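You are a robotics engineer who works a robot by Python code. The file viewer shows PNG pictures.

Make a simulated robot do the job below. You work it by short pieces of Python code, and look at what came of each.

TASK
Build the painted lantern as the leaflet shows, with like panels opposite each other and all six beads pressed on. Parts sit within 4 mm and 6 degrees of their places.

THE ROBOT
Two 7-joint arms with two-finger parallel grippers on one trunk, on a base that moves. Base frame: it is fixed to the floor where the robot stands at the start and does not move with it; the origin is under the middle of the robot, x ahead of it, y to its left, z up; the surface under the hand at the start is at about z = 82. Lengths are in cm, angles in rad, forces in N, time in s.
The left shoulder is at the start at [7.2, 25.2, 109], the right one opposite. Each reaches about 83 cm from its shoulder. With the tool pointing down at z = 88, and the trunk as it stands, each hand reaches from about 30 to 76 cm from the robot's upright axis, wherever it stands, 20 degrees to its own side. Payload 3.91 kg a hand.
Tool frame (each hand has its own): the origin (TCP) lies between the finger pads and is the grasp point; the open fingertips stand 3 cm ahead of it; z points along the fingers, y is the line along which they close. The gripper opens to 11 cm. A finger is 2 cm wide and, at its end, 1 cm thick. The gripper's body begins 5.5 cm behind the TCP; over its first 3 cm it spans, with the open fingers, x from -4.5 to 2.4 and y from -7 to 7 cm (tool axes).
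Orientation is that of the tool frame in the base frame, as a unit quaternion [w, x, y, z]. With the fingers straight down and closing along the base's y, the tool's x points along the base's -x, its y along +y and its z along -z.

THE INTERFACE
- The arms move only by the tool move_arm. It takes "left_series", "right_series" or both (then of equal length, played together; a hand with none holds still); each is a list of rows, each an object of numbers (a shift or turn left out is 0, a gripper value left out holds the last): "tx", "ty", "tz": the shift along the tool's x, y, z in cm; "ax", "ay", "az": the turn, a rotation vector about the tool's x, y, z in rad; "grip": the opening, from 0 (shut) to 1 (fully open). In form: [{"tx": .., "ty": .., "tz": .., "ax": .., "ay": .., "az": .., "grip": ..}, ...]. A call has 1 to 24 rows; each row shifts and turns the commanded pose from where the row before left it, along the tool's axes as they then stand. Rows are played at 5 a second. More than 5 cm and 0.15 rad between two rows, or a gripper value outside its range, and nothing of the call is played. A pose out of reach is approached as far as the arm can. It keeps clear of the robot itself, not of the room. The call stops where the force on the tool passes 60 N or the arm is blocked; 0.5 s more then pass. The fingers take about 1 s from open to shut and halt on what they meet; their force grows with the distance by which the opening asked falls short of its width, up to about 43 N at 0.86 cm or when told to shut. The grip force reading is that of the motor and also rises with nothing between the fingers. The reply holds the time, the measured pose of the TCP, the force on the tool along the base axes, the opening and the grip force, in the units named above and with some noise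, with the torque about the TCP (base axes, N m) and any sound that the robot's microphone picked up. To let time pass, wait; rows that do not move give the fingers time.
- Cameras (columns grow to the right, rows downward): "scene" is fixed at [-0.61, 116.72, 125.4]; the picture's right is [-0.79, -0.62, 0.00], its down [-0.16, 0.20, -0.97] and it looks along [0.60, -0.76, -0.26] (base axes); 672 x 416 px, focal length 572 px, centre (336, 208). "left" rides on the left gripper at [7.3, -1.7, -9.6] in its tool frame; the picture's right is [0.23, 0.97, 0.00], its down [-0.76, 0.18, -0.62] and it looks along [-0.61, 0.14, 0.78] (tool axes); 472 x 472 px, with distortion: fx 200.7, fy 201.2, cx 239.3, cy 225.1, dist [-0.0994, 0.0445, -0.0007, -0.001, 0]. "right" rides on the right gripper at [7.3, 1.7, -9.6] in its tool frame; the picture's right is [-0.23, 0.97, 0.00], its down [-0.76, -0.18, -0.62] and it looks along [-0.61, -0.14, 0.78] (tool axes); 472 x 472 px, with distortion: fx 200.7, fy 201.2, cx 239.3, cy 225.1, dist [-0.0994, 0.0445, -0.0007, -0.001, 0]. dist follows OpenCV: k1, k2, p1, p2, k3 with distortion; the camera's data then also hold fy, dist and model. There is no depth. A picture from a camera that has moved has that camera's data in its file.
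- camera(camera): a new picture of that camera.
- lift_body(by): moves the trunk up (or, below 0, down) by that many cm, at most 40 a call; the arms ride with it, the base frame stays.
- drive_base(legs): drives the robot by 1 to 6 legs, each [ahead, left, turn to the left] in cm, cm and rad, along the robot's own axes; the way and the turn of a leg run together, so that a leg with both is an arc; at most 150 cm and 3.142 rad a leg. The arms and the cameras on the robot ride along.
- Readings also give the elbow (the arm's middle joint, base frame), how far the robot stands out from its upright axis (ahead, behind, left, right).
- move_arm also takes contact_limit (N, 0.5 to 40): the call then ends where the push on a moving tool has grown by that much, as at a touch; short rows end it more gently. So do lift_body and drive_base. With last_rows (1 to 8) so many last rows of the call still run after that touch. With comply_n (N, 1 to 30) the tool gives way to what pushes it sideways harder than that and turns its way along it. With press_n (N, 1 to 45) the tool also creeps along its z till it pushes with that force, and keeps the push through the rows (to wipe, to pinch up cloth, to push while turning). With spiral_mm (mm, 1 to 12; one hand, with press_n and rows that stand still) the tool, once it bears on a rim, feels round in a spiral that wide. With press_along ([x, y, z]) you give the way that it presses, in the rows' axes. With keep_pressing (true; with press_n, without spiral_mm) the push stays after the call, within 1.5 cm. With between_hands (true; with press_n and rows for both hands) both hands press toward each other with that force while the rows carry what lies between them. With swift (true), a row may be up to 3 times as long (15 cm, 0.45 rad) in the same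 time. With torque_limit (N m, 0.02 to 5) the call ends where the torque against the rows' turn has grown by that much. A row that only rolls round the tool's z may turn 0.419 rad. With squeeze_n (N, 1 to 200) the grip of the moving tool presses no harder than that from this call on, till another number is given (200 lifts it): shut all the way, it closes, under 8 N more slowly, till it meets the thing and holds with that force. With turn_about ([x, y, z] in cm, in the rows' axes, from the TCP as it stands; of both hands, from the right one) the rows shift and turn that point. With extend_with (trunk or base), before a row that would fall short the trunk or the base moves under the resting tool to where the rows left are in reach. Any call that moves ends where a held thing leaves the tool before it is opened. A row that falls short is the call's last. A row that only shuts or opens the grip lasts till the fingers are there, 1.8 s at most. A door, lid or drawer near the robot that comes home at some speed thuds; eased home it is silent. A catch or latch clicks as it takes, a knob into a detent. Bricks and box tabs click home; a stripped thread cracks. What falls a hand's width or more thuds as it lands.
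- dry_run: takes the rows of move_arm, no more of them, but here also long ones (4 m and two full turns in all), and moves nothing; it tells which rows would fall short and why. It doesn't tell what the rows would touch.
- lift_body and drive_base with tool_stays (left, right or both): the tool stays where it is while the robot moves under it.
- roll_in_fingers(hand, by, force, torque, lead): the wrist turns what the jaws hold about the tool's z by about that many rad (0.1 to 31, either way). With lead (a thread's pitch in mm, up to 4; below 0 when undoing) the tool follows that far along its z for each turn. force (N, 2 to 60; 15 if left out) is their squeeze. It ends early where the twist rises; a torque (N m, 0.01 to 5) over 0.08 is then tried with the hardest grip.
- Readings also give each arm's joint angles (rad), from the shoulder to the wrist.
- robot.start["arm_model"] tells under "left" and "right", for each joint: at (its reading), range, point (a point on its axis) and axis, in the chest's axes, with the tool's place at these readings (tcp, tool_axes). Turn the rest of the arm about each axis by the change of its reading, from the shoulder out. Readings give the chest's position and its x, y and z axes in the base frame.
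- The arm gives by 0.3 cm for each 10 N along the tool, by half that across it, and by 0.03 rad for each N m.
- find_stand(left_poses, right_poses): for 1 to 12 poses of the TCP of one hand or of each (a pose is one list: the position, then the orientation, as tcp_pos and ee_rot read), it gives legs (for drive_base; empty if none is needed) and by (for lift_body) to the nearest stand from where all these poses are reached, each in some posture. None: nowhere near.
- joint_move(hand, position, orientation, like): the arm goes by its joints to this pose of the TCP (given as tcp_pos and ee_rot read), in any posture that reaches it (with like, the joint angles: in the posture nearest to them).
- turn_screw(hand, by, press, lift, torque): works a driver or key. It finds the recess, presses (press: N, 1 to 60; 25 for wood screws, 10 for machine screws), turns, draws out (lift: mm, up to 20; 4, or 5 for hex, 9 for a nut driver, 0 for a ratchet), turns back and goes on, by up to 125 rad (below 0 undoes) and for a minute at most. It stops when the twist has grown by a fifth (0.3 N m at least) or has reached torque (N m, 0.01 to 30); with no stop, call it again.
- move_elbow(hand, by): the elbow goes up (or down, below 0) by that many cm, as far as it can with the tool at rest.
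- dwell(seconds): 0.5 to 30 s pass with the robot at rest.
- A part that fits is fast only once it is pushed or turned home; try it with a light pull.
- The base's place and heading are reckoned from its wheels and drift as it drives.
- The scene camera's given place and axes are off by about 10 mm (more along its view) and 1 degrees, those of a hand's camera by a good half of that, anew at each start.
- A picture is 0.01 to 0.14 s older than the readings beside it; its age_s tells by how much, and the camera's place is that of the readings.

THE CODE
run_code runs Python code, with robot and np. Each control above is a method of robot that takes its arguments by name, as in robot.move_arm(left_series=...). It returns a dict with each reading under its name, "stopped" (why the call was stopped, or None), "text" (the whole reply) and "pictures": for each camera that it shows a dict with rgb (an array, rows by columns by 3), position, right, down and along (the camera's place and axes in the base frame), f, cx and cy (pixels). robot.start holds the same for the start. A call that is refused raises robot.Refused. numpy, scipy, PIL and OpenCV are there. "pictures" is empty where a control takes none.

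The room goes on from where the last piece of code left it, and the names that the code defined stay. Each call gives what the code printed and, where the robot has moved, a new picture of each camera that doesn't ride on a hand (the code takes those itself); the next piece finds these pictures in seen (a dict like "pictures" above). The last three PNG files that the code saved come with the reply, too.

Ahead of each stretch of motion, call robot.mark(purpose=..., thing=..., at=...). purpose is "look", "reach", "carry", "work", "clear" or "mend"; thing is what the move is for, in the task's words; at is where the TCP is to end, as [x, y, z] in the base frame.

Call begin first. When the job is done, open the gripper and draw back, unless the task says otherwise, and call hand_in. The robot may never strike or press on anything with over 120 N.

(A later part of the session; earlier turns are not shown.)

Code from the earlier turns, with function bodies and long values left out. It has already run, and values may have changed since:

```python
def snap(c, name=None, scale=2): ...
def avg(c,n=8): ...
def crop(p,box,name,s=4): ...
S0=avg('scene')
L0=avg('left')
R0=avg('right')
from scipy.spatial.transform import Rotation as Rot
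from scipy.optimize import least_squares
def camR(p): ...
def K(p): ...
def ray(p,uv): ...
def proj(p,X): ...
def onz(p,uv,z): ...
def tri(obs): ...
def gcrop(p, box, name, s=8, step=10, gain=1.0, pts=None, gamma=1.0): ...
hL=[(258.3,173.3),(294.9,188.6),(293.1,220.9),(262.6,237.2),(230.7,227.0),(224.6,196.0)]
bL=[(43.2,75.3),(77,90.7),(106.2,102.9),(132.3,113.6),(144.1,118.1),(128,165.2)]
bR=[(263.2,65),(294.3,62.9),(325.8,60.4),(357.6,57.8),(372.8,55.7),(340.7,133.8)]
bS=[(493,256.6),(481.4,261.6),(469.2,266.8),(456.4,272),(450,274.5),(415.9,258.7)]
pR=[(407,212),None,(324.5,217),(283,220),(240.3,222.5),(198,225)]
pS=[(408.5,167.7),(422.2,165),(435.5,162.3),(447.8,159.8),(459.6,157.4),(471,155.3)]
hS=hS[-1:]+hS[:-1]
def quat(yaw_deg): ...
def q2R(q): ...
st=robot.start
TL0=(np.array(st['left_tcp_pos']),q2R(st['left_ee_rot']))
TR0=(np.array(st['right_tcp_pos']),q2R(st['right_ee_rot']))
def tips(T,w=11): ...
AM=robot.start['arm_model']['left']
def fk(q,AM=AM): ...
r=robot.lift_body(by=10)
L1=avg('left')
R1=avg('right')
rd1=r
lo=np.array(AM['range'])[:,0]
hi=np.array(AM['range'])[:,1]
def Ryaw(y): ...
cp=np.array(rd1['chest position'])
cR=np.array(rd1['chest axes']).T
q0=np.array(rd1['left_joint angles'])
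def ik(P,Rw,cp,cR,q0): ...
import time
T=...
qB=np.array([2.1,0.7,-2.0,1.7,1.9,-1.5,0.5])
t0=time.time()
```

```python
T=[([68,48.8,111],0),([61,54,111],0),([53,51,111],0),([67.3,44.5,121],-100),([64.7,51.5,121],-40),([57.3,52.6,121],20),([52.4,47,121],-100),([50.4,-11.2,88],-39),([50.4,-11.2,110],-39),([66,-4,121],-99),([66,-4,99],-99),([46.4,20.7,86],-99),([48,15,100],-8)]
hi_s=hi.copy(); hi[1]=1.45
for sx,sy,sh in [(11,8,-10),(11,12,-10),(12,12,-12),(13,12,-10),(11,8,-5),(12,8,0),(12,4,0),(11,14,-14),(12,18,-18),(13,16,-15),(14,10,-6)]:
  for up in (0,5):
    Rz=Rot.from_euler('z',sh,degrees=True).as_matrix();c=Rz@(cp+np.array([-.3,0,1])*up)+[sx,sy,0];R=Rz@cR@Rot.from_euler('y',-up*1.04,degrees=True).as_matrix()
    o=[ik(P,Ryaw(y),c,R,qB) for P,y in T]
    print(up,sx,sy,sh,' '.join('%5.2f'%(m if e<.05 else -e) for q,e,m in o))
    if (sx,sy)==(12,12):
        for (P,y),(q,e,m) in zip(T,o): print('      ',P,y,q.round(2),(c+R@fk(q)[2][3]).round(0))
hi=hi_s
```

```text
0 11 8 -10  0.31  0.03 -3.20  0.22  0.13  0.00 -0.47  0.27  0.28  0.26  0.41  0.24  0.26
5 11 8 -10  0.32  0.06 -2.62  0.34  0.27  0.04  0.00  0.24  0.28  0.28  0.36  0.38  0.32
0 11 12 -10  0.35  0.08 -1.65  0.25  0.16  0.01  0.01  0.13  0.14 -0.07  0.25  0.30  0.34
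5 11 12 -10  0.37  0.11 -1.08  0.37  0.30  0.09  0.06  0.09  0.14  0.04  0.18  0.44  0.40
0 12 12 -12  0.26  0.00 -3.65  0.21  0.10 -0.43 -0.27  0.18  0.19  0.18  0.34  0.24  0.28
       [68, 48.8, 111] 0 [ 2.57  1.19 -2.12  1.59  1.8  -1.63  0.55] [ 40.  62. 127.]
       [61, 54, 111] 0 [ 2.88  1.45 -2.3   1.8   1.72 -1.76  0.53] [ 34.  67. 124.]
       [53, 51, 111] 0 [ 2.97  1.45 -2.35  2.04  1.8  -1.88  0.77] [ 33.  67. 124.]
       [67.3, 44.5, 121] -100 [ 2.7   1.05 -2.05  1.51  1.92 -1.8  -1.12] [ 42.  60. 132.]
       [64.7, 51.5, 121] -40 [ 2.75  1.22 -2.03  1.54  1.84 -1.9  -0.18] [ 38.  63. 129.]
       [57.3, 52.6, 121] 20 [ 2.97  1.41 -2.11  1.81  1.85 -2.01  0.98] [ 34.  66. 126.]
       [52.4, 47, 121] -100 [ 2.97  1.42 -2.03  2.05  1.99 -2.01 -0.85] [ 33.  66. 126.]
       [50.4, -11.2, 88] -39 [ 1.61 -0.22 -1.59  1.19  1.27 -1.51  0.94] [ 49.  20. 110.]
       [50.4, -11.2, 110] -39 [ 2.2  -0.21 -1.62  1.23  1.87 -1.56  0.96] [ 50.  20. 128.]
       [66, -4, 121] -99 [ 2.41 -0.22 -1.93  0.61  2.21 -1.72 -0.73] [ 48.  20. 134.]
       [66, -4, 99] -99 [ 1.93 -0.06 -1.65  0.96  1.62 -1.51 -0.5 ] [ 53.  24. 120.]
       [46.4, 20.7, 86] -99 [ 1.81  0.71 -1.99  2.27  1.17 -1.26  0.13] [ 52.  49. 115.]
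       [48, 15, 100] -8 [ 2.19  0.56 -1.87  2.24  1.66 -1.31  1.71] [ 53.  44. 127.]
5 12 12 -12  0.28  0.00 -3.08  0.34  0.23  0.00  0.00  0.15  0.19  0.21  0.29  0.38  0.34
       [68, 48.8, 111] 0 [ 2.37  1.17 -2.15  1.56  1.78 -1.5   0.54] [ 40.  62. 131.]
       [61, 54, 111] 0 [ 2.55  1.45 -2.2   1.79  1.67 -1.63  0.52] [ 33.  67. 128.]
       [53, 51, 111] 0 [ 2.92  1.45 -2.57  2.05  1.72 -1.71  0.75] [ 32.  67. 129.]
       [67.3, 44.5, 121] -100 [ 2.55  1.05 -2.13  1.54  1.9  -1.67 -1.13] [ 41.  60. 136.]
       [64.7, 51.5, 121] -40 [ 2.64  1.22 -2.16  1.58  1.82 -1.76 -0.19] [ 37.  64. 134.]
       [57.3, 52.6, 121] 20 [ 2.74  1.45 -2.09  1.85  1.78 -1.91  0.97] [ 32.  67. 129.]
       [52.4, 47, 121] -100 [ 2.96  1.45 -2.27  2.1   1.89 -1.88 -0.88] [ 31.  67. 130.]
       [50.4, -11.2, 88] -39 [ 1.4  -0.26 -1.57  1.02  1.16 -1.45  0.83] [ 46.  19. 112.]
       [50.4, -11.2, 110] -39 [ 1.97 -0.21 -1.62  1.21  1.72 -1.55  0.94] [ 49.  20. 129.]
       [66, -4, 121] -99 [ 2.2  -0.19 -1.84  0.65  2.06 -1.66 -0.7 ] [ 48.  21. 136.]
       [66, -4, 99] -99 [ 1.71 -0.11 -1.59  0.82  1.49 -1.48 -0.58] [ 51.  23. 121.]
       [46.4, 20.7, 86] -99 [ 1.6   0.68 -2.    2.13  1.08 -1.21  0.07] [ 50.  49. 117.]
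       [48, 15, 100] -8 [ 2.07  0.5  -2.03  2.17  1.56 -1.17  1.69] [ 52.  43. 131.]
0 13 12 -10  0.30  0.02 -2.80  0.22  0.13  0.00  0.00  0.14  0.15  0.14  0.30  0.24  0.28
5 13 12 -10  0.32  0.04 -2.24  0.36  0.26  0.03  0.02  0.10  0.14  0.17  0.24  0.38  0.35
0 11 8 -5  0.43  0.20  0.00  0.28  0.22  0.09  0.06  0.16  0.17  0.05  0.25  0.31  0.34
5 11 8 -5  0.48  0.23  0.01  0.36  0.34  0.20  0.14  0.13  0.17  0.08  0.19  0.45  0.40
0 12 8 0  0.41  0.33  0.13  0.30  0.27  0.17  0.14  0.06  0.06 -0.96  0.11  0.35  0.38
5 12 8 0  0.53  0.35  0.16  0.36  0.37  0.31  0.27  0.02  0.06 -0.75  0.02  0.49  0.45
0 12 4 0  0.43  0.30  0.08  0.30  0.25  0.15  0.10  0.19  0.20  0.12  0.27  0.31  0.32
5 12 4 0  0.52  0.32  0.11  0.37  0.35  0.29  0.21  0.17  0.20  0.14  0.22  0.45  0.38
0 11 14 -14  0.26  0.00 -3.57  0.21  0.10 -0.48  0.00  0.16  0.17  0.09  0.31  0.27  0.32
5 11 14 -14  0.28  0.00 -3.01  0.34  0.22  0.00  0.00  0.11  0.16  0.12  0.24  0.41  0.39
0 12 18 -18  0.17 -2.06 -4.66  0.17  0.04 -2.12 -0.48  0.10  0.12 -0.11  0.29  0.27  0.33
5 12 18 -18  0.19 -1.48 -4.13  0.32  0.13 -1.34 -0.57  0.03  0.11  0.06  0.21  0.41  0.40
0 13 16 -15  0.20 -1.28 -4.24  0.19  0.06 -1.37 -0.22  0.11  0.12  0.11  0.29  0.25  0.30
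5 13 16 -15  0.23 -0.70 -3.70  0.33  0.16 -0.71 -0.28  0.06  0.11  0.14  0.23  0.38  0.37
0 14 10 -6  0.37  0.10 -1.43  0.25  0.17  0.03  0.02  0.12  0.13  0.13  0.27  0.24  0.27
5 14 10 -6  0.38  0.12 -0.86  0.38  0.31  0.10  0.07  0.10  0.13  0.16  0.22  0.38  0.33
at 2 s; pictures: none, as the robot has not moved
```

```python
T=[([68,48.8,99],0),([61,54,111],0),([53,51,111],0),([51.6,42.8,111],0),([67.3,44.5,121],-100),([64.7,51.5,121],-40),([57.3,52.6,121],20),([52.4,47,121],-100),([50.4,-11.2,88],-39),([66,-4,121],-99),([66,-4,99],-99),([46.4,20.7,86],-99),([44,5.6,92],-8),([48,15,100],-8)]
lo_s=lo.copy(); lo[1]=1.7
out=[]
for sh in (-25,-32,-40):
 for sx in (0,3,6):
  for sy in (-10,-6,-2,2):
   for up in (0,4):
    Rz=Rot.from_euler('z',sh,degrees=True).as_matrix();c=Rz@(cp+np.array([-.3,0,1])*up)+[sx,sy,0];R=Rz@cR@Rot.from_euler('y',-up*1.04,degrees=True).as_matrix()
    o=[ik(P,Ryaw(y),c,R,q0) for P,y in T]; ms=[(m if e<.05 else -e) for q,e,m in o]
    out.append((min(ms),up,sx,sy,sh,' '.join('%5.2f'%m for m in ms)))
lo=lo_s
for o in sorted(out,reverse=True)[:20]: print(o)
```

```text
(np.float64(0.088352115619736), 4, 3, -10, -32, ' 0.12  0.25  0.43  0.37  0.38  0.29  0.43  0.32  0.09  0.33  0.29  0.33  0.09  0.14')
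(np.float64(0.07558557173876235), 0, 0, 2, -40, ' 0.29  0.43  0.26  0.26  0.39  0.39  0.28  0.20  0.08  0.21  0.28  0.17  0.11  0.10')
(np.float64(0.07222345652095541), 4, 0, -6, -40, ' 0.07  0.33  0.31  0.26  0.41  0.32  0.37  0.24  0.14  0.38  0.37  0.33  0.11  0.15')
(np.float64(0.07110493112024319), 4, 0, -2, -40, ' 0.16  0.38  0.30  0.27  0.43  0.42  0.35  0.24  0.07  0.31  0.28  0.29  0.15  0.14')
(np.float64(0.057998762375986335), 0, 0, -2, -40, ' 0.22  0.42  0.26  0.23  0.38  0.38  0.30  0.19  0.16  0.28  0.36  0.19  0.06  0.09')
(np.float64(0.036513287583738396), 4, 3, -2, -40, ' 0.23  0.43  0.21  0.19  0.43  0.42  0.28  0.17  0.06  0.35  0.31  0.21  0.06  0.04')
(np.float64(0.026929937507635948), 0, 3, -6, -32, ' 0.24  0.38  0.36  0.33  0.33  0.29  0.35  0.27  0.09  0.23  0.29  0.19  0.03  0.08')
(np.float64(0.023348573115908433), 0, 0, -6, -40, ' 0.13  0.35  0.28  0.22  0.37  0.21  0.33  0.20  0.26  0.34  0.40  0.23  0.02  0.11')
(np.float64(0.022303088321973252), 4, 3, -6, -40, ' 0.15  0.40  0.23  0.18  0.43  0.41  0.31  0.18  0.14  0.41  0.39  0.24  0.02  0.05')
(np.float64(0.008367034190698508), 4, 0, -6, -32, ' 0.17  0.26  0.43  0.43  0.36  0.32  0.43  0.37  0.01  0.20  0.17  0.38  0.21  0.23')
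(np.float64(0.005971323754911939), 4, 3, -6, -32, ' 0.19  0.33  0.41  0.37  0.41  0.40  0.41  0.32  0.01  0.25  0.21  0.29  0.12  0.13')
(np.float64(0.004836416057303783), 0, 0, -2, -32, ' 0.26  0.38  0.42  0.40  0.39  0.36  0.38  0.31  0.00  0.10  0.16  0.26  0.17  0.18')
(np.float64(0.003921206152873502), 4, 3, -10, -40, ' 0.05  0.32  0.26  0.18  0.42  0.28  0.36  0.19  0.20  0.43  0.43  0.29  0.00  0.08')
(np.float64(0.00019258781322495366), 0, 3, -2, -32, ' 0.30  0.41  0.35  0.34  0.38  0.38  0.34  0.27  0.00  0.15  0.20  0.16  0.07  0.08')
(np.float64(1.005056499847612e-05), 4, 6, -10, -32, ' 0.15  0.33  0.35  0.29  0.43  0.38  0.39  0.27  0.08  0.36  0.33  0.25  0.00  0.04')
(np.float64(3.7694292132073315e-12), 4, 0, 2, -40, ' 0.23  0.41  0.29  0.30  0.43  0.43  0.33  0.24  0.00  0.23  0.19  0.28  0.20  0.15')
(np.float64(3.730349362740526e-14), 4, 6, -6, -32, ' 0.23  0.39  0.33  0.30  0.43  0.43  0.36  0.26  0.00  0.29  0.24  0.21  0.03  0.02')
(np.float64(4.440892098500626e-16), 4, 3, 2, -40, ' 0.28  0.43  0.21  0.22  0.43  0.41  0.28  0.18  0.00  0.26  0.22  0.19  0.12  0.05')
(np.float64(4.440892098500626e-16), 0, 3, 2, -40, ' 0.35  0.38  0.18  0.18  0.38  0.35  0.23  0.14  0.07  0.24  0.31  0.08  0.03  0.00')
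(np.float64(-0.13369764643323376), 0, 0, -6, -32, ' 0.20  0.34  0.43  0.39  0.34 -0.13  0.39  0.31  0.10  0.19  0.25  0.28  0.12  0.18')
at 2 s; pictures: none, as the robot has not moved
```

```python
robot.mark(purpose='reach',thing='brass cup (take a stand from which tray and lantern base are in reach)',at=[59,4,122])
r=robot.drive_base(legs=[[1.5,0,-0.63]]); print(r['text'])
L2=avg('left');R2=avg('right');S2=avg('scene'); rd2=r
print(L2['position'],L2['right'],L2['along'],S2['position'],S2['along'])
crop(L2,(0,0,472,300),'a.png',2.5);crop(R2,(0,0,472,300),'b.png',2.5)
```

```text
t: 4.1
left_tcp_pos: [58.53, 2.54, 122.33]
left_ee_rot: [-0.001, 0.32, 0.947, -0.001]
left_wrist_force: [0.1, 0.3, -0.5]
left_ft_torque: [-0.02, 0.03, -0.04]
left_gripper_width: 10.98
left_grip_force: 0.0
left_joint angles: [-0.026, 2.293, 0.56, 1.719, 2.239, -1.541, 0.478]
left_elbow: [43.53, 29.26, 140.46]
right_tcp_pos: [41.94, -31.14, 119.54]
right_ee_rot: [-0.001, 0.321, 0.947, 0.001]
right_wrist_force: [0.6, 0.2, -0.1]
right_ft_torque: [-0.02, -0.01, -0.01]
right_gripper_width: 10.99
right_grip_force: 0.0
right_joint angles: [2.129, 0.08, -1.278, 1.21, -1.477, 1.93, -1.963]
right_elbow: [15.45, -42.94, 127.28]
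trunk travel left (down, up): [-45.4, 6.0]
robot x, y, heading: [1.56, -0.53, -0.655]
stands out: [55.6, 28.0, 57.2, 32.4]
chest position: [3.45, -2.1, 120.35]
chest axes: [[0.7471, -0.5703, -0.3414], [0.6068, 0.7949, 0.0], [0.2714, -0.2072, 0.9399]]
[ 51.84   5.61 131.95] [ 0.409  0.912 -0.002] [ 0.567 -0.256 -0.783] [ -0.62 116.72 125.4 ] [ 0.598 -0.758 -0.261]
at 4 s; pictures: scene, a.png, b.png
```

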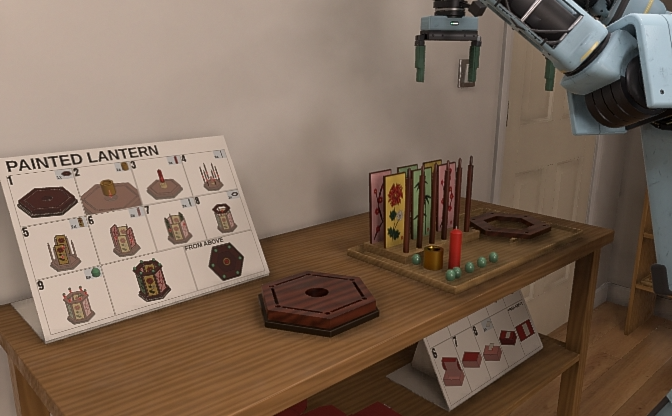

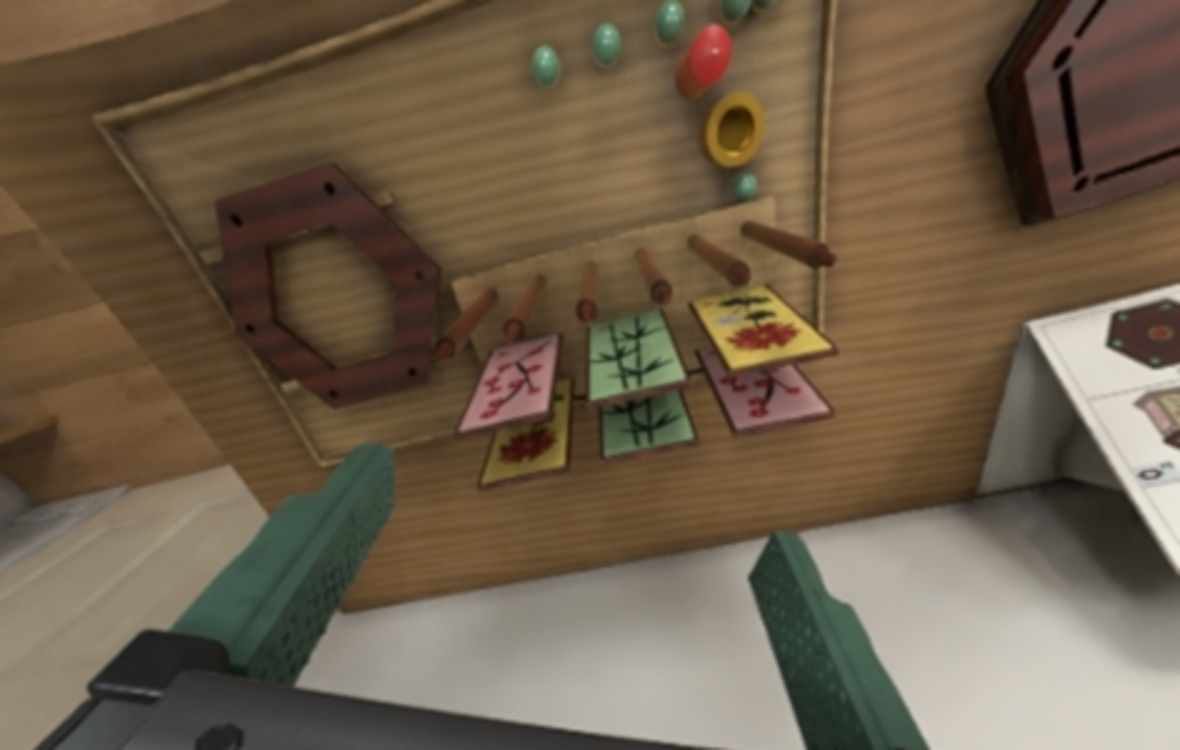

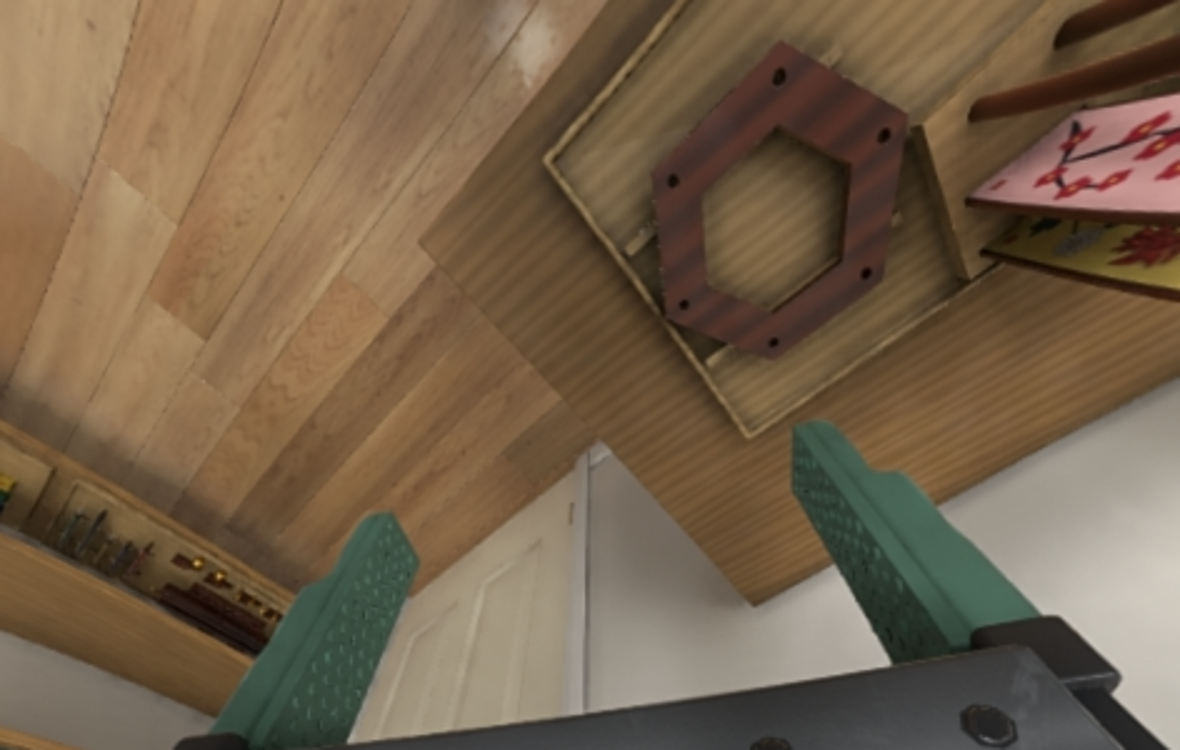

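```python
from scipy import ndimage as ndi
def gray(p): return p['rgb'].astype(float)@[.299,.587,.114]
def darkblob(p,uv,r=3.2,it=4):
    g=gray(p);u,v=uv
    for i in range(it):
        ys,xs=np.mgrid[int(v)-8:int(v)+9,int(u)-8:int(u)+9]
        if ys.min()<0 or xs.min()<0 or ys.max()>=g.shape[0] or xs.max()>=g.shape[1]: return None
        d=np.hypot(xs-u,ys-v);G=g[ys,xs]
        bg=np.percentile(G[(d>r)&(d<r+2.5)],50);mn=G[d<r].min()
        w=np.clip((bg*.65+mn*.35)-G,0,None)*np.clip(r+.5-d,0,1)
        u,v=(w*xs).sum()/w.sum(),(w*ys).sum()/w.sum()
    return np.array([u,v])
gcrop(L2,(160,0,345,205),'a.png',6,gamma=.8)
gcrop(R1,(195,45,380,235),'b.png',6,gamma=.8)
gcrop(L1,(0,60,200,240),'c.png',6,gamma=.8)
```

```text
at 4 s; pictures: a.png, b.png, c.png
```

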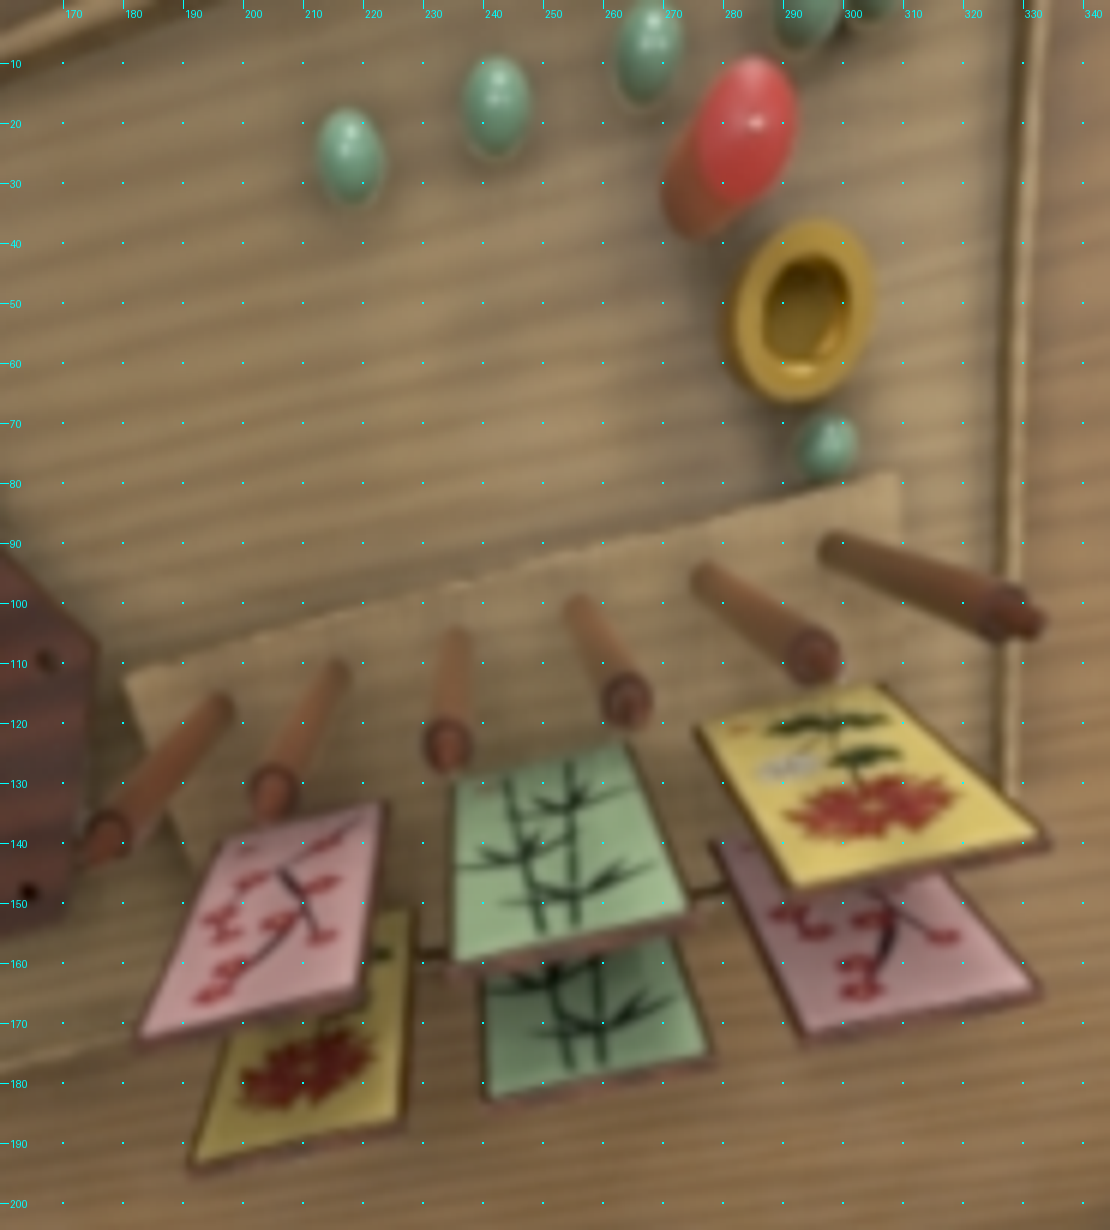

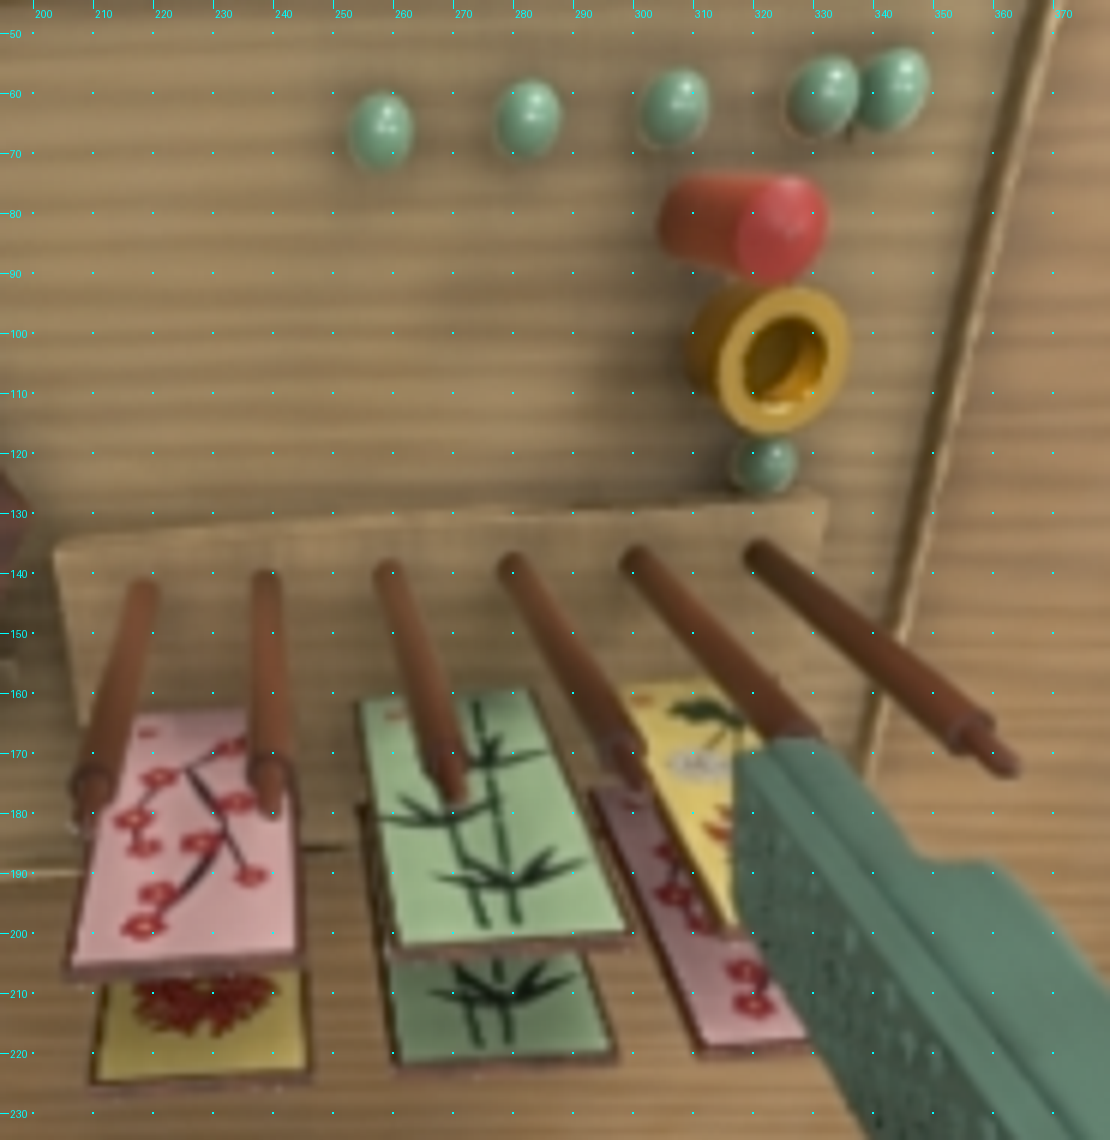

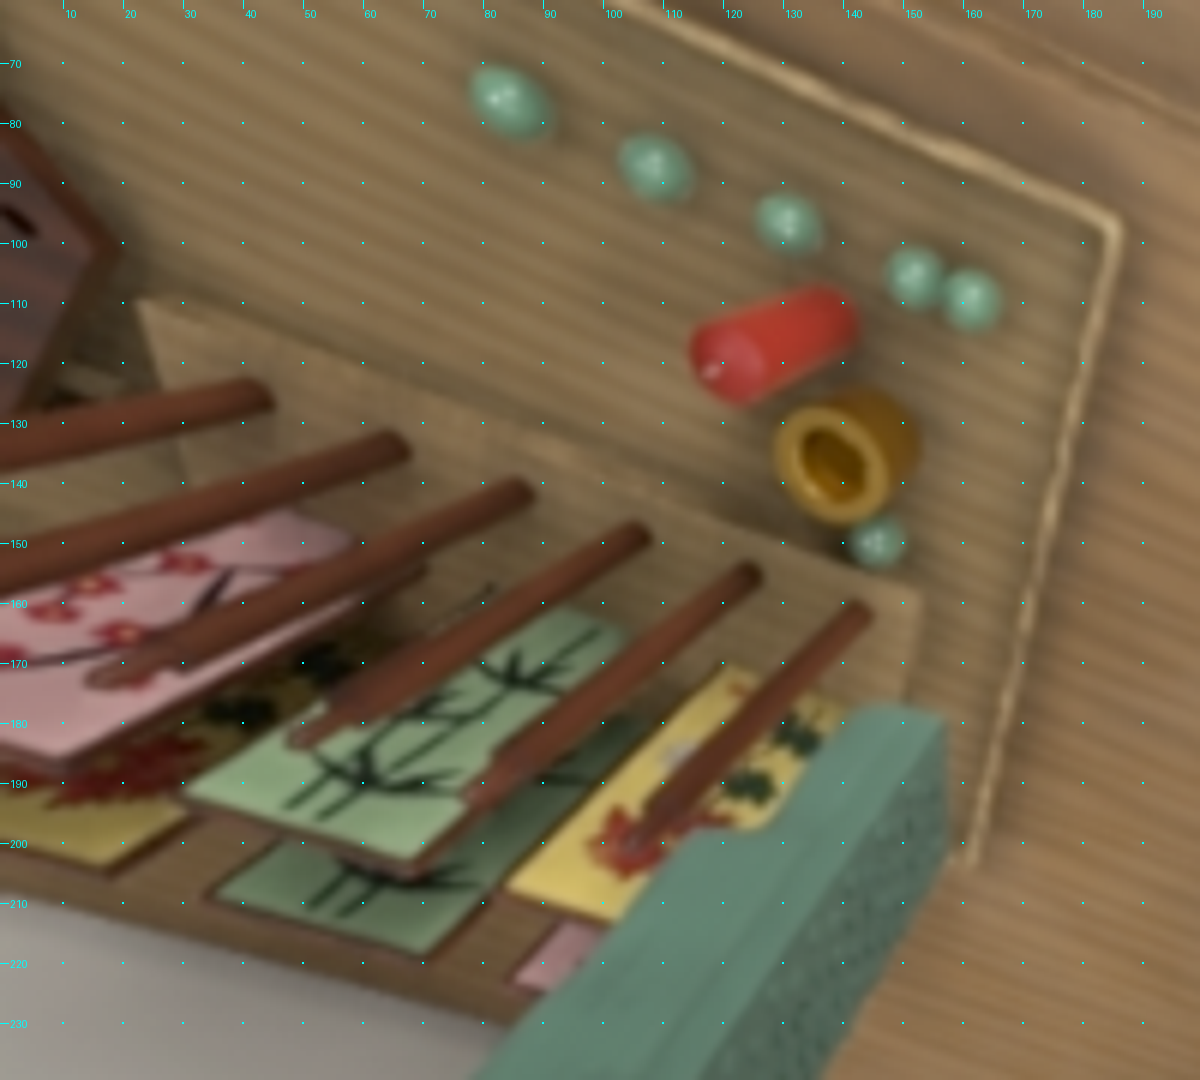

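```python
def mkR(s):
    a=np.array([-0.6068,s*0.1421,0.782]);a/=np.linalg.norm(a);r=np.array([s*0.2280,0.9737,0]);r-=a*(a@r);r/=np.linalg.norm(r);return np.array([r,np.cross(a,r),a]).T
MN={'L':(np.array([7.28,-1.68,-9.62]),mkR(1)),'R':(np.array([7.28,1.68,-9.62]),mkR(-1))}
def toolpose(p,h='L'):
    R=camR(p)@MN[h][1].T; return p['position']-R@MN[h][0],R
V={'L0':(L0,'L',0),'L1':(L1,'L',0),'L2':(L2,'L',1),'R0':(R0,'R',0),'R1':(R1,'R',0),'R2':(R2,'R',1),'S':(S0,'S',0)}
for n,rd,k in (('L0',st,'left'),('L1',rd1,'left'),('L2',rd2,'left'),('R0',st,'right'),('R1',rd1,'right'),('R2',rd2,'right')):
    t,R=toolpose(V[n][0],n[0]); print(n,R.T@(rd[k+'_tcp_pos']-t),Rot.from_matrix(R.T@q2R(rd[k+'_ee_rot'])).as_rotvec())
CAL={'L':np.zeros(6),'R':np.zeros(6),'S':np.zeros(6),'F':np.zeros(3)}
def cor(p,h='L',fr=1,C=None,dv=None):
    C=C or CAL; q=dict(p)
    if h=='S': R=Rot.from_rotvec(C['S'][3:]).as_matrix()@camR(S0);t=S0['position']+C['S'][:3]
    else:
        t,R=toolpose(p,h)
        if dv is not None: t=t+dv[:3];R=Rot.from_rotvec(dv[3:]).as_matrix()@R
        t=t+R@(MN[h][0]+C[h][:3]);R=R@Rot.from_rotvec(C[h][3:]).as_matrix()@MN[h][1]
        if fr==0: t,R=fr0(t,R,C)
    q['position']=t;q['right'],q['down'],q['along']=R.T;return q
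def fr0(t,R,C):
    Z=Rot.from_rotvec([0,0,C['F'][2]]).as_matrix();return Z@t+[C['F'][0],C['F'][1],0],Z@R
def toolcam(h='L',C=None):
    C=C or CAL;q=dict(L0);q['position']=MN[h][0]+C[h][:3];q['right'],q['down'],q['along']=(Rot.from_rotvec(C[h][3:]).as_matrix()@MN[h][1]).T;return q
def hexp(c,R,th): a=np.radians(th+60*np.arange(6));return np.c_[c[0]+R*np.cos(a),c[1]+R*np.sin(a),np.full(6,c[2])]
OBS=[]
def add(v,n,uv,s=.4): OBS.append((v,n,np.array(uv,float),s))
# hole index k: angle 20+60k
order=[3,2,1,0,5,4]
for k,a,b in zip(order,hL,hS): add('L0','h%d'%k,darkblob(L0,a,2.6),.15);add('S','h%d'%k,b,.25)
for k in range(6):
    add('L0','b%d'%k,bL[k]);add('R0','b%d'%k,bR[k]);add('S','b%d'%k,bS[k])
for k,uv in enumerate([(84.8,76.7),(108.9,87.6),(131.2,96.9),(152,105.8),(161.5,109.5),(145.8,150)]): add('L1','b%d'%k,uv)
for k,uv in enumerate([(258,66.4),(282.4,64.3),(306.7,62.5),(331.6,60.6),(343.3,59.4),(322,122.2)]): add('R1','b%d'%k,uv)
add('L2','b0',(217.8,25.7));add('L2','b1',(242.3,17.3));add('L2','b5',(297.5,74.2))
for v,uv in dict(L0=(116.2,151.5),R0=(347.8,113.7),S=(433.2,248),L1=(138,137.1),R1=(325.1,104.3),L2=(293.4,51.4)).items(): add(v,'cup',uv)
for v,uv in dict(L0=(85.2,135.3),S=(456,226),L1=(117.7,121.3),L2=(285.6,19.8)).items(): add(v,'wick',uv,.5)
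rR=[(140.9,99.4),(180.3,146.1),(167.8,186.6),(126.3,190.2),(87,155.4),(87,105.1)]
X=np.array([onz(R0,a,85.5) for a in rR]);print(X, X.mean(0))
for k,a in zip([2,1,0,5,4,3],rR): add('R0','r%d'%k,a,.3)
for k,a in zip([2,1,0,5,4,3],[(526.2,231.9),(488.8,228.8),(473,218.8),(491.7,212.9),(525.5,215.8),(544,224.9)]): add('S','r%d'%k,a,.3)
for v,L in dict(R1=[(404,234),(480,330),(451,419),(363,426),(287,350),(296,245)],L2=[(329,188),(419,275),(412,372),(334,393),(250,328),(236,219)],R2=[(779,76),(884,135),(866,273),(773,342),(683,304),(672,180)]).items():
    for k,a in zip([2,1,0,5,4,3],L): add(v,'r%d'%k,darkblob(V[v][0],(np.array(a)+.5)/2.5-.5,3.5),.35)
for v,k,a in [('L1',3,(638,393)),('L1',2,(716,425)),('L1',1,(715,499)),('L1',0,(649,538)),('L1',5,(579,515)),('L1',4,(568,442))]: add(v,'h%d'%k,darkblob(V[v][0],(np.array(a)+.5)/2.5-.5,2.2),.15)
gcrop(L2,(390,0,472,100),'a.png',9,gamma=.7);gcrop(R1,(400,50,472,160),'b.png',9,gamma=.7);gcrop(S2,(405,20,490,95),'c.png',12,gamma=.7)
```

```text
L0 [ 0.078 -0.041 -0.011] [-0.001  0.    -0.001]
L1 [-0.252 -0.091 -0.012] [ 0.001 -0.001  0.003]
L2 [ 0.094 -0.042 -0.007] [ 0.     0.001 -0.   ]
R0 [0.055 0.068 0.191] [ 0.001 -0.    -0.001]
R1 [ 0.083 -0.029 -0.055] [-0.     0.    -0.001]
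R2 [-0.117 -0.114  0.081] [0.001 0.003 0.002]
[[ 43.317 -12.974  85.5  ]
 [ 51.182  -9.956  85.5  ]
 [ 57.639 -15.271  85.5  ]
 [ 56.353 -23.594  85.5  ]
 [ 48.515 -26.624  85.5  ]
 [ 41.977 -21.334  85.5  ]] [ 49.831 -18.292  85.5  ]
at 4 s; pictures: a.png, b.png, c.png
```

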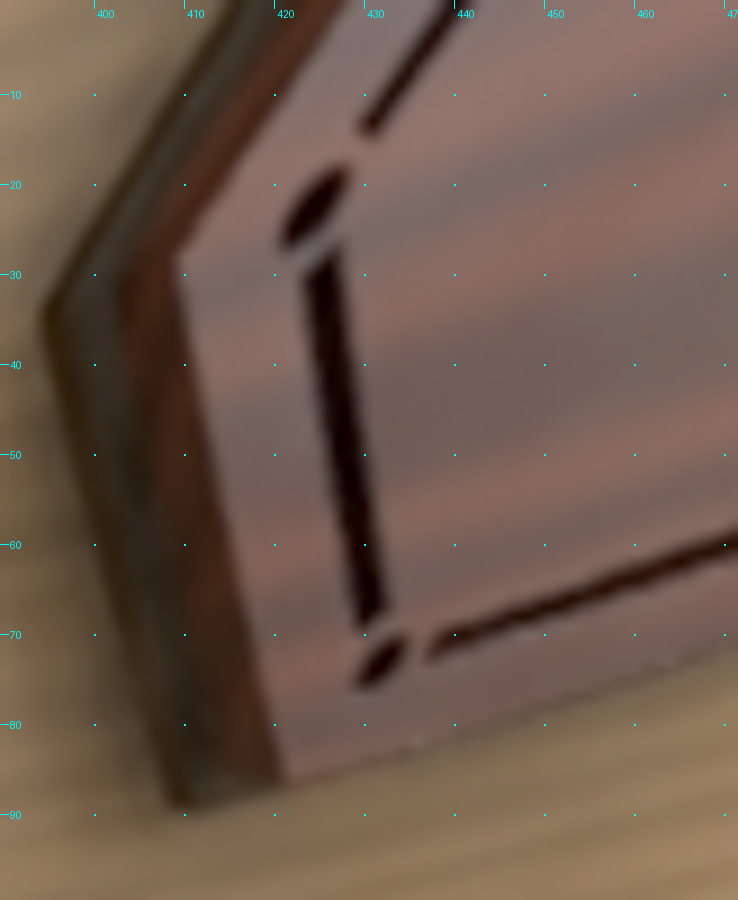

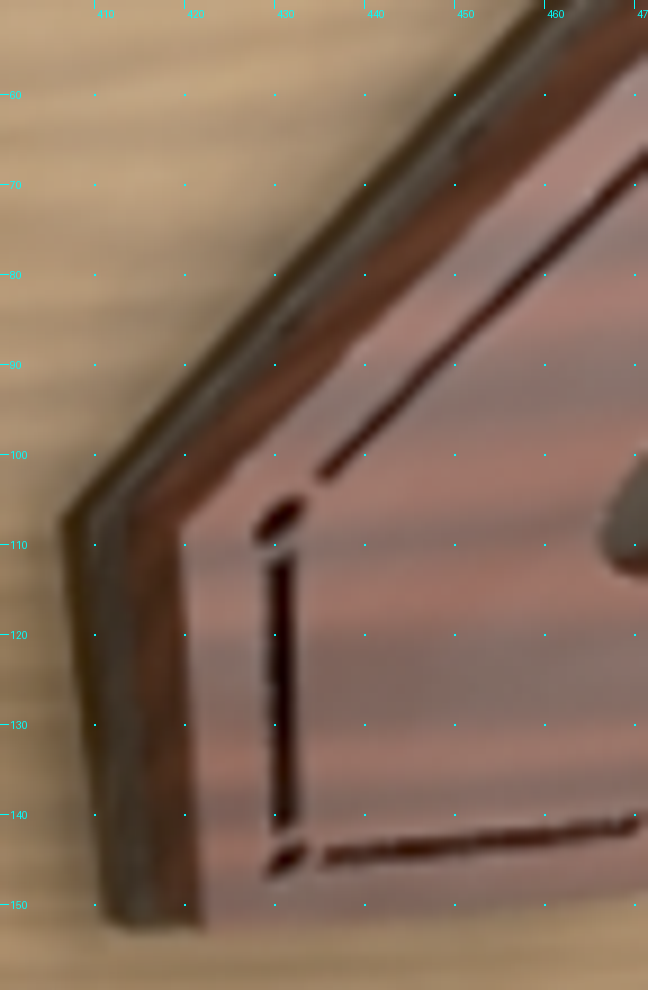

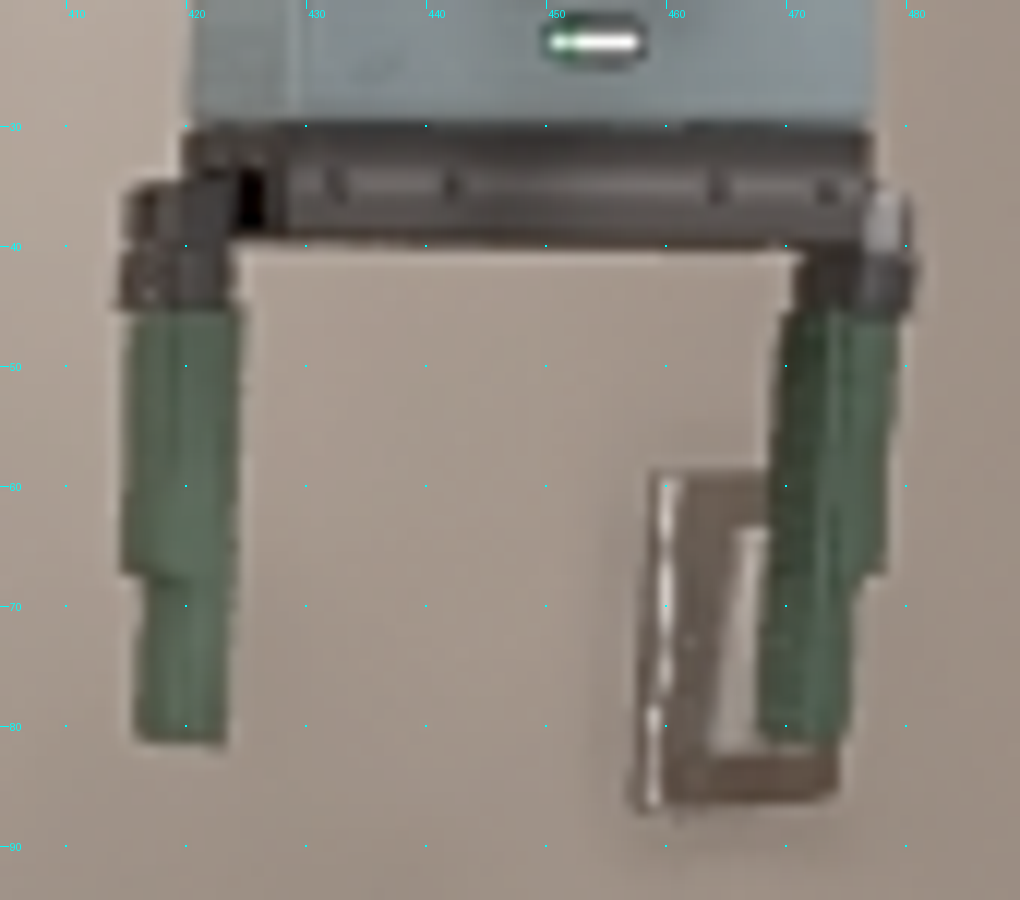

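```python
add('L2','h4',(424.5,22.4),.3);add('L2','h5',(432,73),.3);add('R1','h4',(430.6,107.3),.3);add('R1','h5',(431.3,145),.3)
def tipc(T): return T[0]+np.array([[0,6,3],[0,-6,3]])@T[1].T
STIP=[('L0',[0,6,3],proj(S0,tipc(TL0))[0]+[-.2,-3.1]),('L0',[0,-6,3],proj(S0,tipc(TL0))[1]+[0,-2.6]),('R0',[0,6,3],proj(S0,tipc(TR0))[0]+[-.55,-2.6]),('R0',[0,-6,3],proj(S0,tipc(TR0))[1]+[-.65,-1.9]),('L2',[0,6,3],np.array([419.6,81.3])),('L2',[0,-6,3],np.array([471.5,81.3]))]
FT={'L':[(157.3,179.3),(157.3,202.5),(309.8,212.2),(298.9,230.3)],'R':[(155.7,204.5),(167.5,224.5),(316.6,170),(316.6,196)]}
PAR={'L':np.zeros(6),'R':np.zeros(6),'S':np.zeros(6),'F':np.zeros(3),'base':np.array([59.7,45.8,85,20.]),'ring':np.array([49.8,-18.3,85.5,21.]),'Rh':np.array([8.5]),'fw':np.array([.9,3.0]),'bz':np.array([83.7]),'cup':np.array([52.4,16.7,86.7]),'wick':np.array([48.5,15.2,92])}
for k in range(6): PAR['b%d'%k]=tri([(L0,bL[k]),(R0,bR[k])])[0][:2]
def pointsof(C):
    P={}
    for k,x in enumerate(hexp(C['base'],C['Rh'][0],C['base'][3])): P['h%d'%k]=x
    for k,x in enumerate(hexp(C['ring'],C['Rh'][0],C['ring'][3])): P['r%d'%k]=x
    for k in range(6): P['b%d'%k]=np.r_[C['b%d'%k],C['bz']]
    for k in C:
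        if k not in P and len(C[k])==3: P[k]=C[k]
    return P
def BA(sv=.03,sr=.0007,verbose=True):
    global PAR,CAL
    for v in V:
        if v!='S' and 'v'+v not in PAR: PAR['v'+v]=np.zeros(6)
    keys=list(PAR);ix=np.cumsum([0]+[len(PAR[k]) for k in keys])
    un=lambda x:{k:x[ix[i]:ix[i+1]] for i,k in enumerate(keys)}
    by={v:[o for o in OBS if o[0]==v] for v in V}
    def f(x,det=False):
        C=un(x);P=pointsof(C);res=[];D={}
        for v,(p,h,fr) in V.items():
            if not by[v]: continue
            c=cor(p,h,fr,C,C.get('v'+v));e=proj(c,np.array([P[o[1]] for o in by[v]]))-np.array([o[2] for o in by[v]])
            D[v]=e;res.append((e/np.array([o[3] for o in by[v]])[:,None]).ravel())
        for v in V:
            if v!='S': res.append(C['v'+v]/np.r_[[sv]*3,[sr]*3])
        cs=cor(S0,'S',1,C);D['st']=[]
        for v,pt,uv in STIP:
            t,R=toolpose(V[v][0],V[v][1])
            if V[v][2]==0:t,R=fr0(t,R,C)
            e=proj(cs,t+R@[pt[0],pt[1],C['fw'][1]])[0]-uv;res.append(e/.5);D['st'].append(e)
        for h in 'LR':
            w,z=C['fw'];e=proj(toolcam(h,C),np.array([[w,-5.5,z],[-w,-5.5,z],[w,5.5,z],[-w,5.5,z]]))-FT[h];res.append(e.ravel()/.8);D['f'+h]=e
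            res.append(C[h]/np.r_[[.5]*3,[.012]*3])
        res+= [C['S']/np.r_[[1.2]*3,[.02]*3],C['F']/[.3,.3,.01],(C['fw']-[.95,3])/[.1,.08]]
        return D if det else np.concatenate(res)
    s=least_squares(f,np.concatenate([PAR[k] for k in keys]),loss='soft_l1',f_scale=2)
    PAR=un(s.x);CAL={k:PAR[k] for k in 'LRSF'};sd=un(np.sqrt(np.diag(np.linalg.inv(s.jac.T@s.jac))))
    print('cost',2*s.cost,len(s.fun)-len(s.x))
    if verbose:
        for k in keys: print(k,np.round(PAR[k],4).tolist(),np.round(sd[k],3).tolist() if k[0]!='v' else '')
        for k,e in f(s.x,True).items(): print(k,np.sqrt(np.mean(np.square(e))).round(2),np.abs(e).max().round(2),end='; ')
BA()
```

```text
cost 89.46331411080676 190
L [0.7928, 0.0347, 0.407, -0.0024, -0.0117, -0.0122] [0.05, 0.05, 0.096, 0.002, 0.002, 0.002]
R [-0.2485, 0.219, 0.8108, -0.0028, -0.0079, 0.0005] [0.053, 0.043, 0.094, 0.002, 0.002, 0.002]
S [2.6054, 0.1886, -0.5906, -0.0042, 0.0055, -0.0225] [0.373, 0.262, 0.184, 0.001, 0.002, 0.002]
F [-0.0535, 0.0687, -0.0184] [0.075, 0.1, 0.001]
base [59.9896, 45.1185, 84.7796, 20.0302] [0.133, 0.131, 0.119, 0.164]
ring [50.05, -19.0441, 84.3503, 19.7619] [0.074, 0.073, 0.13, 0.141]
Rh [8.5212] [0.022]
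fw [0.948, 2.9711] [0.023, 0.08]
bz [83.2947] [0.119]
cup [52.678, 15.8639, 86.3428] [0.087, 0.087, 0.125]
wick [48.6964, 14.4652, 91.5244] [0.081, 0.084, 0.129]
b0 [44.1371, 5.0307] [0.078, 0.08]
b1 [44.9262, 9.3663] [0.082, 0.081]
b2 [45.6906, 13.6989] [0.087, 0.088]
b3 [46.4726, 18.012] [0.093, 0.092]
b4 [46.7989, 20.0364] [0.095, 0.094]
b5 [56.5026, 16.263] [0.093, 0.094]
vL0 [-0.0179, -0.0201, 0.0091, -0.0004, 0.0003, -0.0002] 
vL1 [0.0534, -0.0009, 0.0174, 0.0, -0.001, 0.0002] 
vL2 [-0.0113, 0.0237, -0.002, 0.0007, 0.0002, 0.0] 
vR0 [0.0036, 0.0183, 0.0409, 0.0002, -0.0, 0.0003] 
vR1 [-0.0256, 0.001, -0.0289, 0.0, 0.0005, -0.0001] 
vR2 [0.0115, -0.0259, 0.0059, -0.0004, -0.0003, -0.0002] 
L0 0.1 0.28; L1 0.14 0.34; L2 0.19 0.61; R0 0.16 0.32; R1 0.18 0.44; R2 0.16 0.28; S 0.18 0.51; st 0.37 0.72; fL 0.64 0.97; fR 0.36 0.51;
at 4 s; pictures: none, as the robot has not moved
```

```python
def cv_(v): p,h,fr=V[v];return cor(p,h,fr,CAL,PAR.get('v'+v))
cS=cv_('S');cL0=cv_('L0');cL1=cv_('L1');cL2=cv_('L2');cR0=cv_('R0');cR1=cv_('R1');cR2=cv_('R2')
def circ(c,r,n=24): a=np.linspace(0,2*np.pi,n,endpoint=False);return np.c_[c[0]+r*np.cos(a),c[1]+r*np.sin(a),np.full(n,c[2])]
def samp(p,uv): 
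    uv=np.asarray(uv);return np.stack([ndi.map_coordinates(p['rgb'][:,:,c].astype(float),[uv[...,1],uv[...,0]],order=1,mode='nearest') for c in range(3)],-1)
def edge_off(p,uv,n,w=2.5,proj_c=None):
    s=np.arange(-w-.7,w+.71,.1);I=samp(p,uv[:,None,:]+s[None,:,None]*n[:,None,:])
    dI=I[:,14:]-I[:,:-14];g=np.linalg.norm(dI,axis=2) if proj_c is None else np.clip(dI@proj_c,0,None);sm=s[7:-7]
    k=g.argmax(1);gm=g.max(1);W=np.clip(g-.6*gm[:,None],0,None)*(np.abs(sm[None]-sm[k][:,None])<1.3)
    return (W*sm).sum(1)/(W.sum(1)+1e-9),gm
def fitcurve(cams,model,x0,free,w=2.5,it=3,gmin=8,proj_c=None):
    # model(x,cam)->(points,tangents)
    x=np.array(x0,float)
    for i in range(it):
        E=[]
        for c in cams:
            P,Tn=model(x,c);uv=proj(c,P);t=proj(c,P+.01*Tn)-uv;t/=np.linalg.norm(t,axis=1)[:,None];n=np.c_[-t[:,1],t[:,0]]
            o,g=edge_off(c,uv,n,w if i==0 else min(w,1.5),proj_c);E.append((uv+o[:,None]*n,n,g>gmin))
        def f(y):
            xx=x.copy();xx[free]=y
            return np.concatenate([(((proj(c,model(xx,c)[0])-e)*n).sum(1))[m] for c,(e,n,m) in zip(cams,E)])
        s=least_squares(f,x[free],loss='cauchy',f_scale=.35);x[free]=s.x
    return x,np.median(np.abs(s.fun)).round(2),len(s.fun)
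def mcirc(x,c): P=circ(x,x[3],36);d=P-x[:3];return P,np.c_[-d[:,1],d[:,0],0*d[:,0]]
print('cup out',fitcurve([cL0,cL1,cL2,cR0,cR1],mcirc,np.r_[PAR['cup'],1.85],[0,1,2,3],1.5))
print('cup in',fitcurve([cL0,cL1,cL2,cR0,cR1],mcirc,np.r_[PAR['cup'],1.15],[0,1,2,3],1.5))
print('base hole',fitcurve([cL0,cL1,cS],mcirc,np.r_[PAR['base'][:3],1.9],[0,1,2,3],1.5))
H=hexp(PAR['base'],PAR['Rh'][0],PAR['base'][3])
print('hole',fitcurve([cL2],mcirc,np.r_[H[4],.4],[0,1,3],1.2),fitcurve([cL0],mcirc,np.r_[H[3],.4],[0,1,3],1.2))
RH=hexp(PAR['ring'],PAR['Rh'][0],PAR['ring'][3]);print('ringhole',fitcurve([cR0],mcirc,np.r_[RH[3],.4],[0,1,3],1.2))
def zat(c,uv,xy):
    v=ray(c,uv);t=(np.array(xy[:2])-c['position'][:2])@v[:2]/(v[:2]@v[:2]);return c['position']+t*v
d=(cS['position']-PAR['cup'])[:2];d/=np.linalg.norm(d)
print('cup bottom',zat(cS,(433,270),PAR['cup'][:2]+1.85*d),'candle bottom',zat(cS,(453.8,268.6),PAR['wick'][:2]+1.1*d),'shoulder',zat(cS,(449.8,233),PAR['wick']),zat(cS,(461.5,233),PAR['wick']))
print('base', onz(cS,(329.7,318.3),84.78), zat(cS,(329.7,329.3),onz(cS,(329.7,318.3),84.78)), onz(cS,(330.3,336.4),81.8))
pb=[(405.7,251.6),(418.8,247),(431.7,242.7),(443.4,238.7),None,(466,230.8)]
pbR=[(321,136.7),(300.4,138),(279.8,139),(259.1,140.3),(238.6,141.8),(218.5,143.3)]
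pbL=[(298.2,91),(276.9,95.8),(255.8,101),(235.6,106.3),(215.6,111.8),(196.1,117.7)]
ptR=[(362.8,172.6),None,(302.3,175.5),(270.8,177.5),(239.7,179.8),(208.2,181.5)]
for k in range(6):
    print(k,tri([(cR1,pbR[k]),(cL2,pbL[k])]+([(cS,pb[k])] if pb[k] else [])), tri([(cR0,pR[k]),(cR1,ptR[k]),(cS,pS[k])]) if pR[k] else '')
print('shoulder',zat(cS,(467.8,164.6),(55.8,-6.2)),zat(cS,(473,164.6),(55.8,-6.2)))
```

```text
cup out (array([52.765, 15.874, 86.303,  2.011]), np.float64(0.08), 180)
cup in (array([52.754, 15.91 , 86.277,  1.277]), np.float64(0.21), 180)
base hole (array([59.99 , 45.102, 84.749,  2.   ]), np.float64(0.07), 108)
hole (array([58.513, 36.713, 84.78 ,  0.422]), np.float64(0.15), 36) (array([51.957, 42.221, 84.78 ,  0.382]), np.float64(0.03), 36)
ringhole (array([ 42.066, -21.902,  84.35 ,   0.399]), np.float64(0.07), 36)
cup bottom [51.746 17.466 82.296] candle bottom [48.142 15.42  82.836] shoulder [49.723 14.946 89.985] [47.627 13.991 90.159]
base [51.859 51.903 84.78 ] [51.853 51.899 82.887] [51.605 52.059 81.8  ]
0 (array([59.262, 15.666, 84.122]), [array([-0.2,  0.1]), array([ 0.2, -0.1]), array([0.1, 0. ])]) (array([ 59.332,  15.742, 102.268]), [array([0.2, 0.7]), array([0.1, 0. ]), array([0.3, 0.3])])
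1 (array([58.474, 11.34 , 84.149]), [array([ 0.1, -0.1]), array([0.1, 0.3]), array([0.2, 0. ])]) 
2 (array([57.651,  6.996, 84.168]), [array([ 0.1, -0.1]), array([-0. ,  0.2]), array([0.1, 0. ])]) (array([ 57.703,   7.057, 102.342]), [array([0.8, 0.5]), array([-0.4,  0.1]), array([0.2, 0.2])])
3 (array([56.906,  2.697, 84.135]), [array([ 0.4, -0.1]), array([-0.2,  0.3]), array([0.2, 0.1])]) (array([ 56.937,   2.747, 102.386]), [array([0.1, 0.3]), array([0.1, 0.1]), array([0.2, 0.1])])
4 (array([56.186, -1.675, 83.839]), [array([ 0.2, -0.2]), array([-0.2,  0.2])]) (array([ 56.162,  -1.558, 102.417]), [array([0.1, 0.6]), array([ 0.1, -0.1]), array([0.1, 0.1])])
5 (array([55.382, -5.965, 84.198]), [array([0.1, 0.2]), array([-0.1, -0.2]), array([-0.1,  0. ])]) (array([ 55.351,  -5.908, 102.402]), [array([-0.3,  0.3]), array([0.4, 0.1]), array([0.2, 0.1])])
shoulder [ 56.1    -6.068 100.141] [ 55.023  -6.534 100.202]
at 4 s; pictures: none, as the robot has not moved
```

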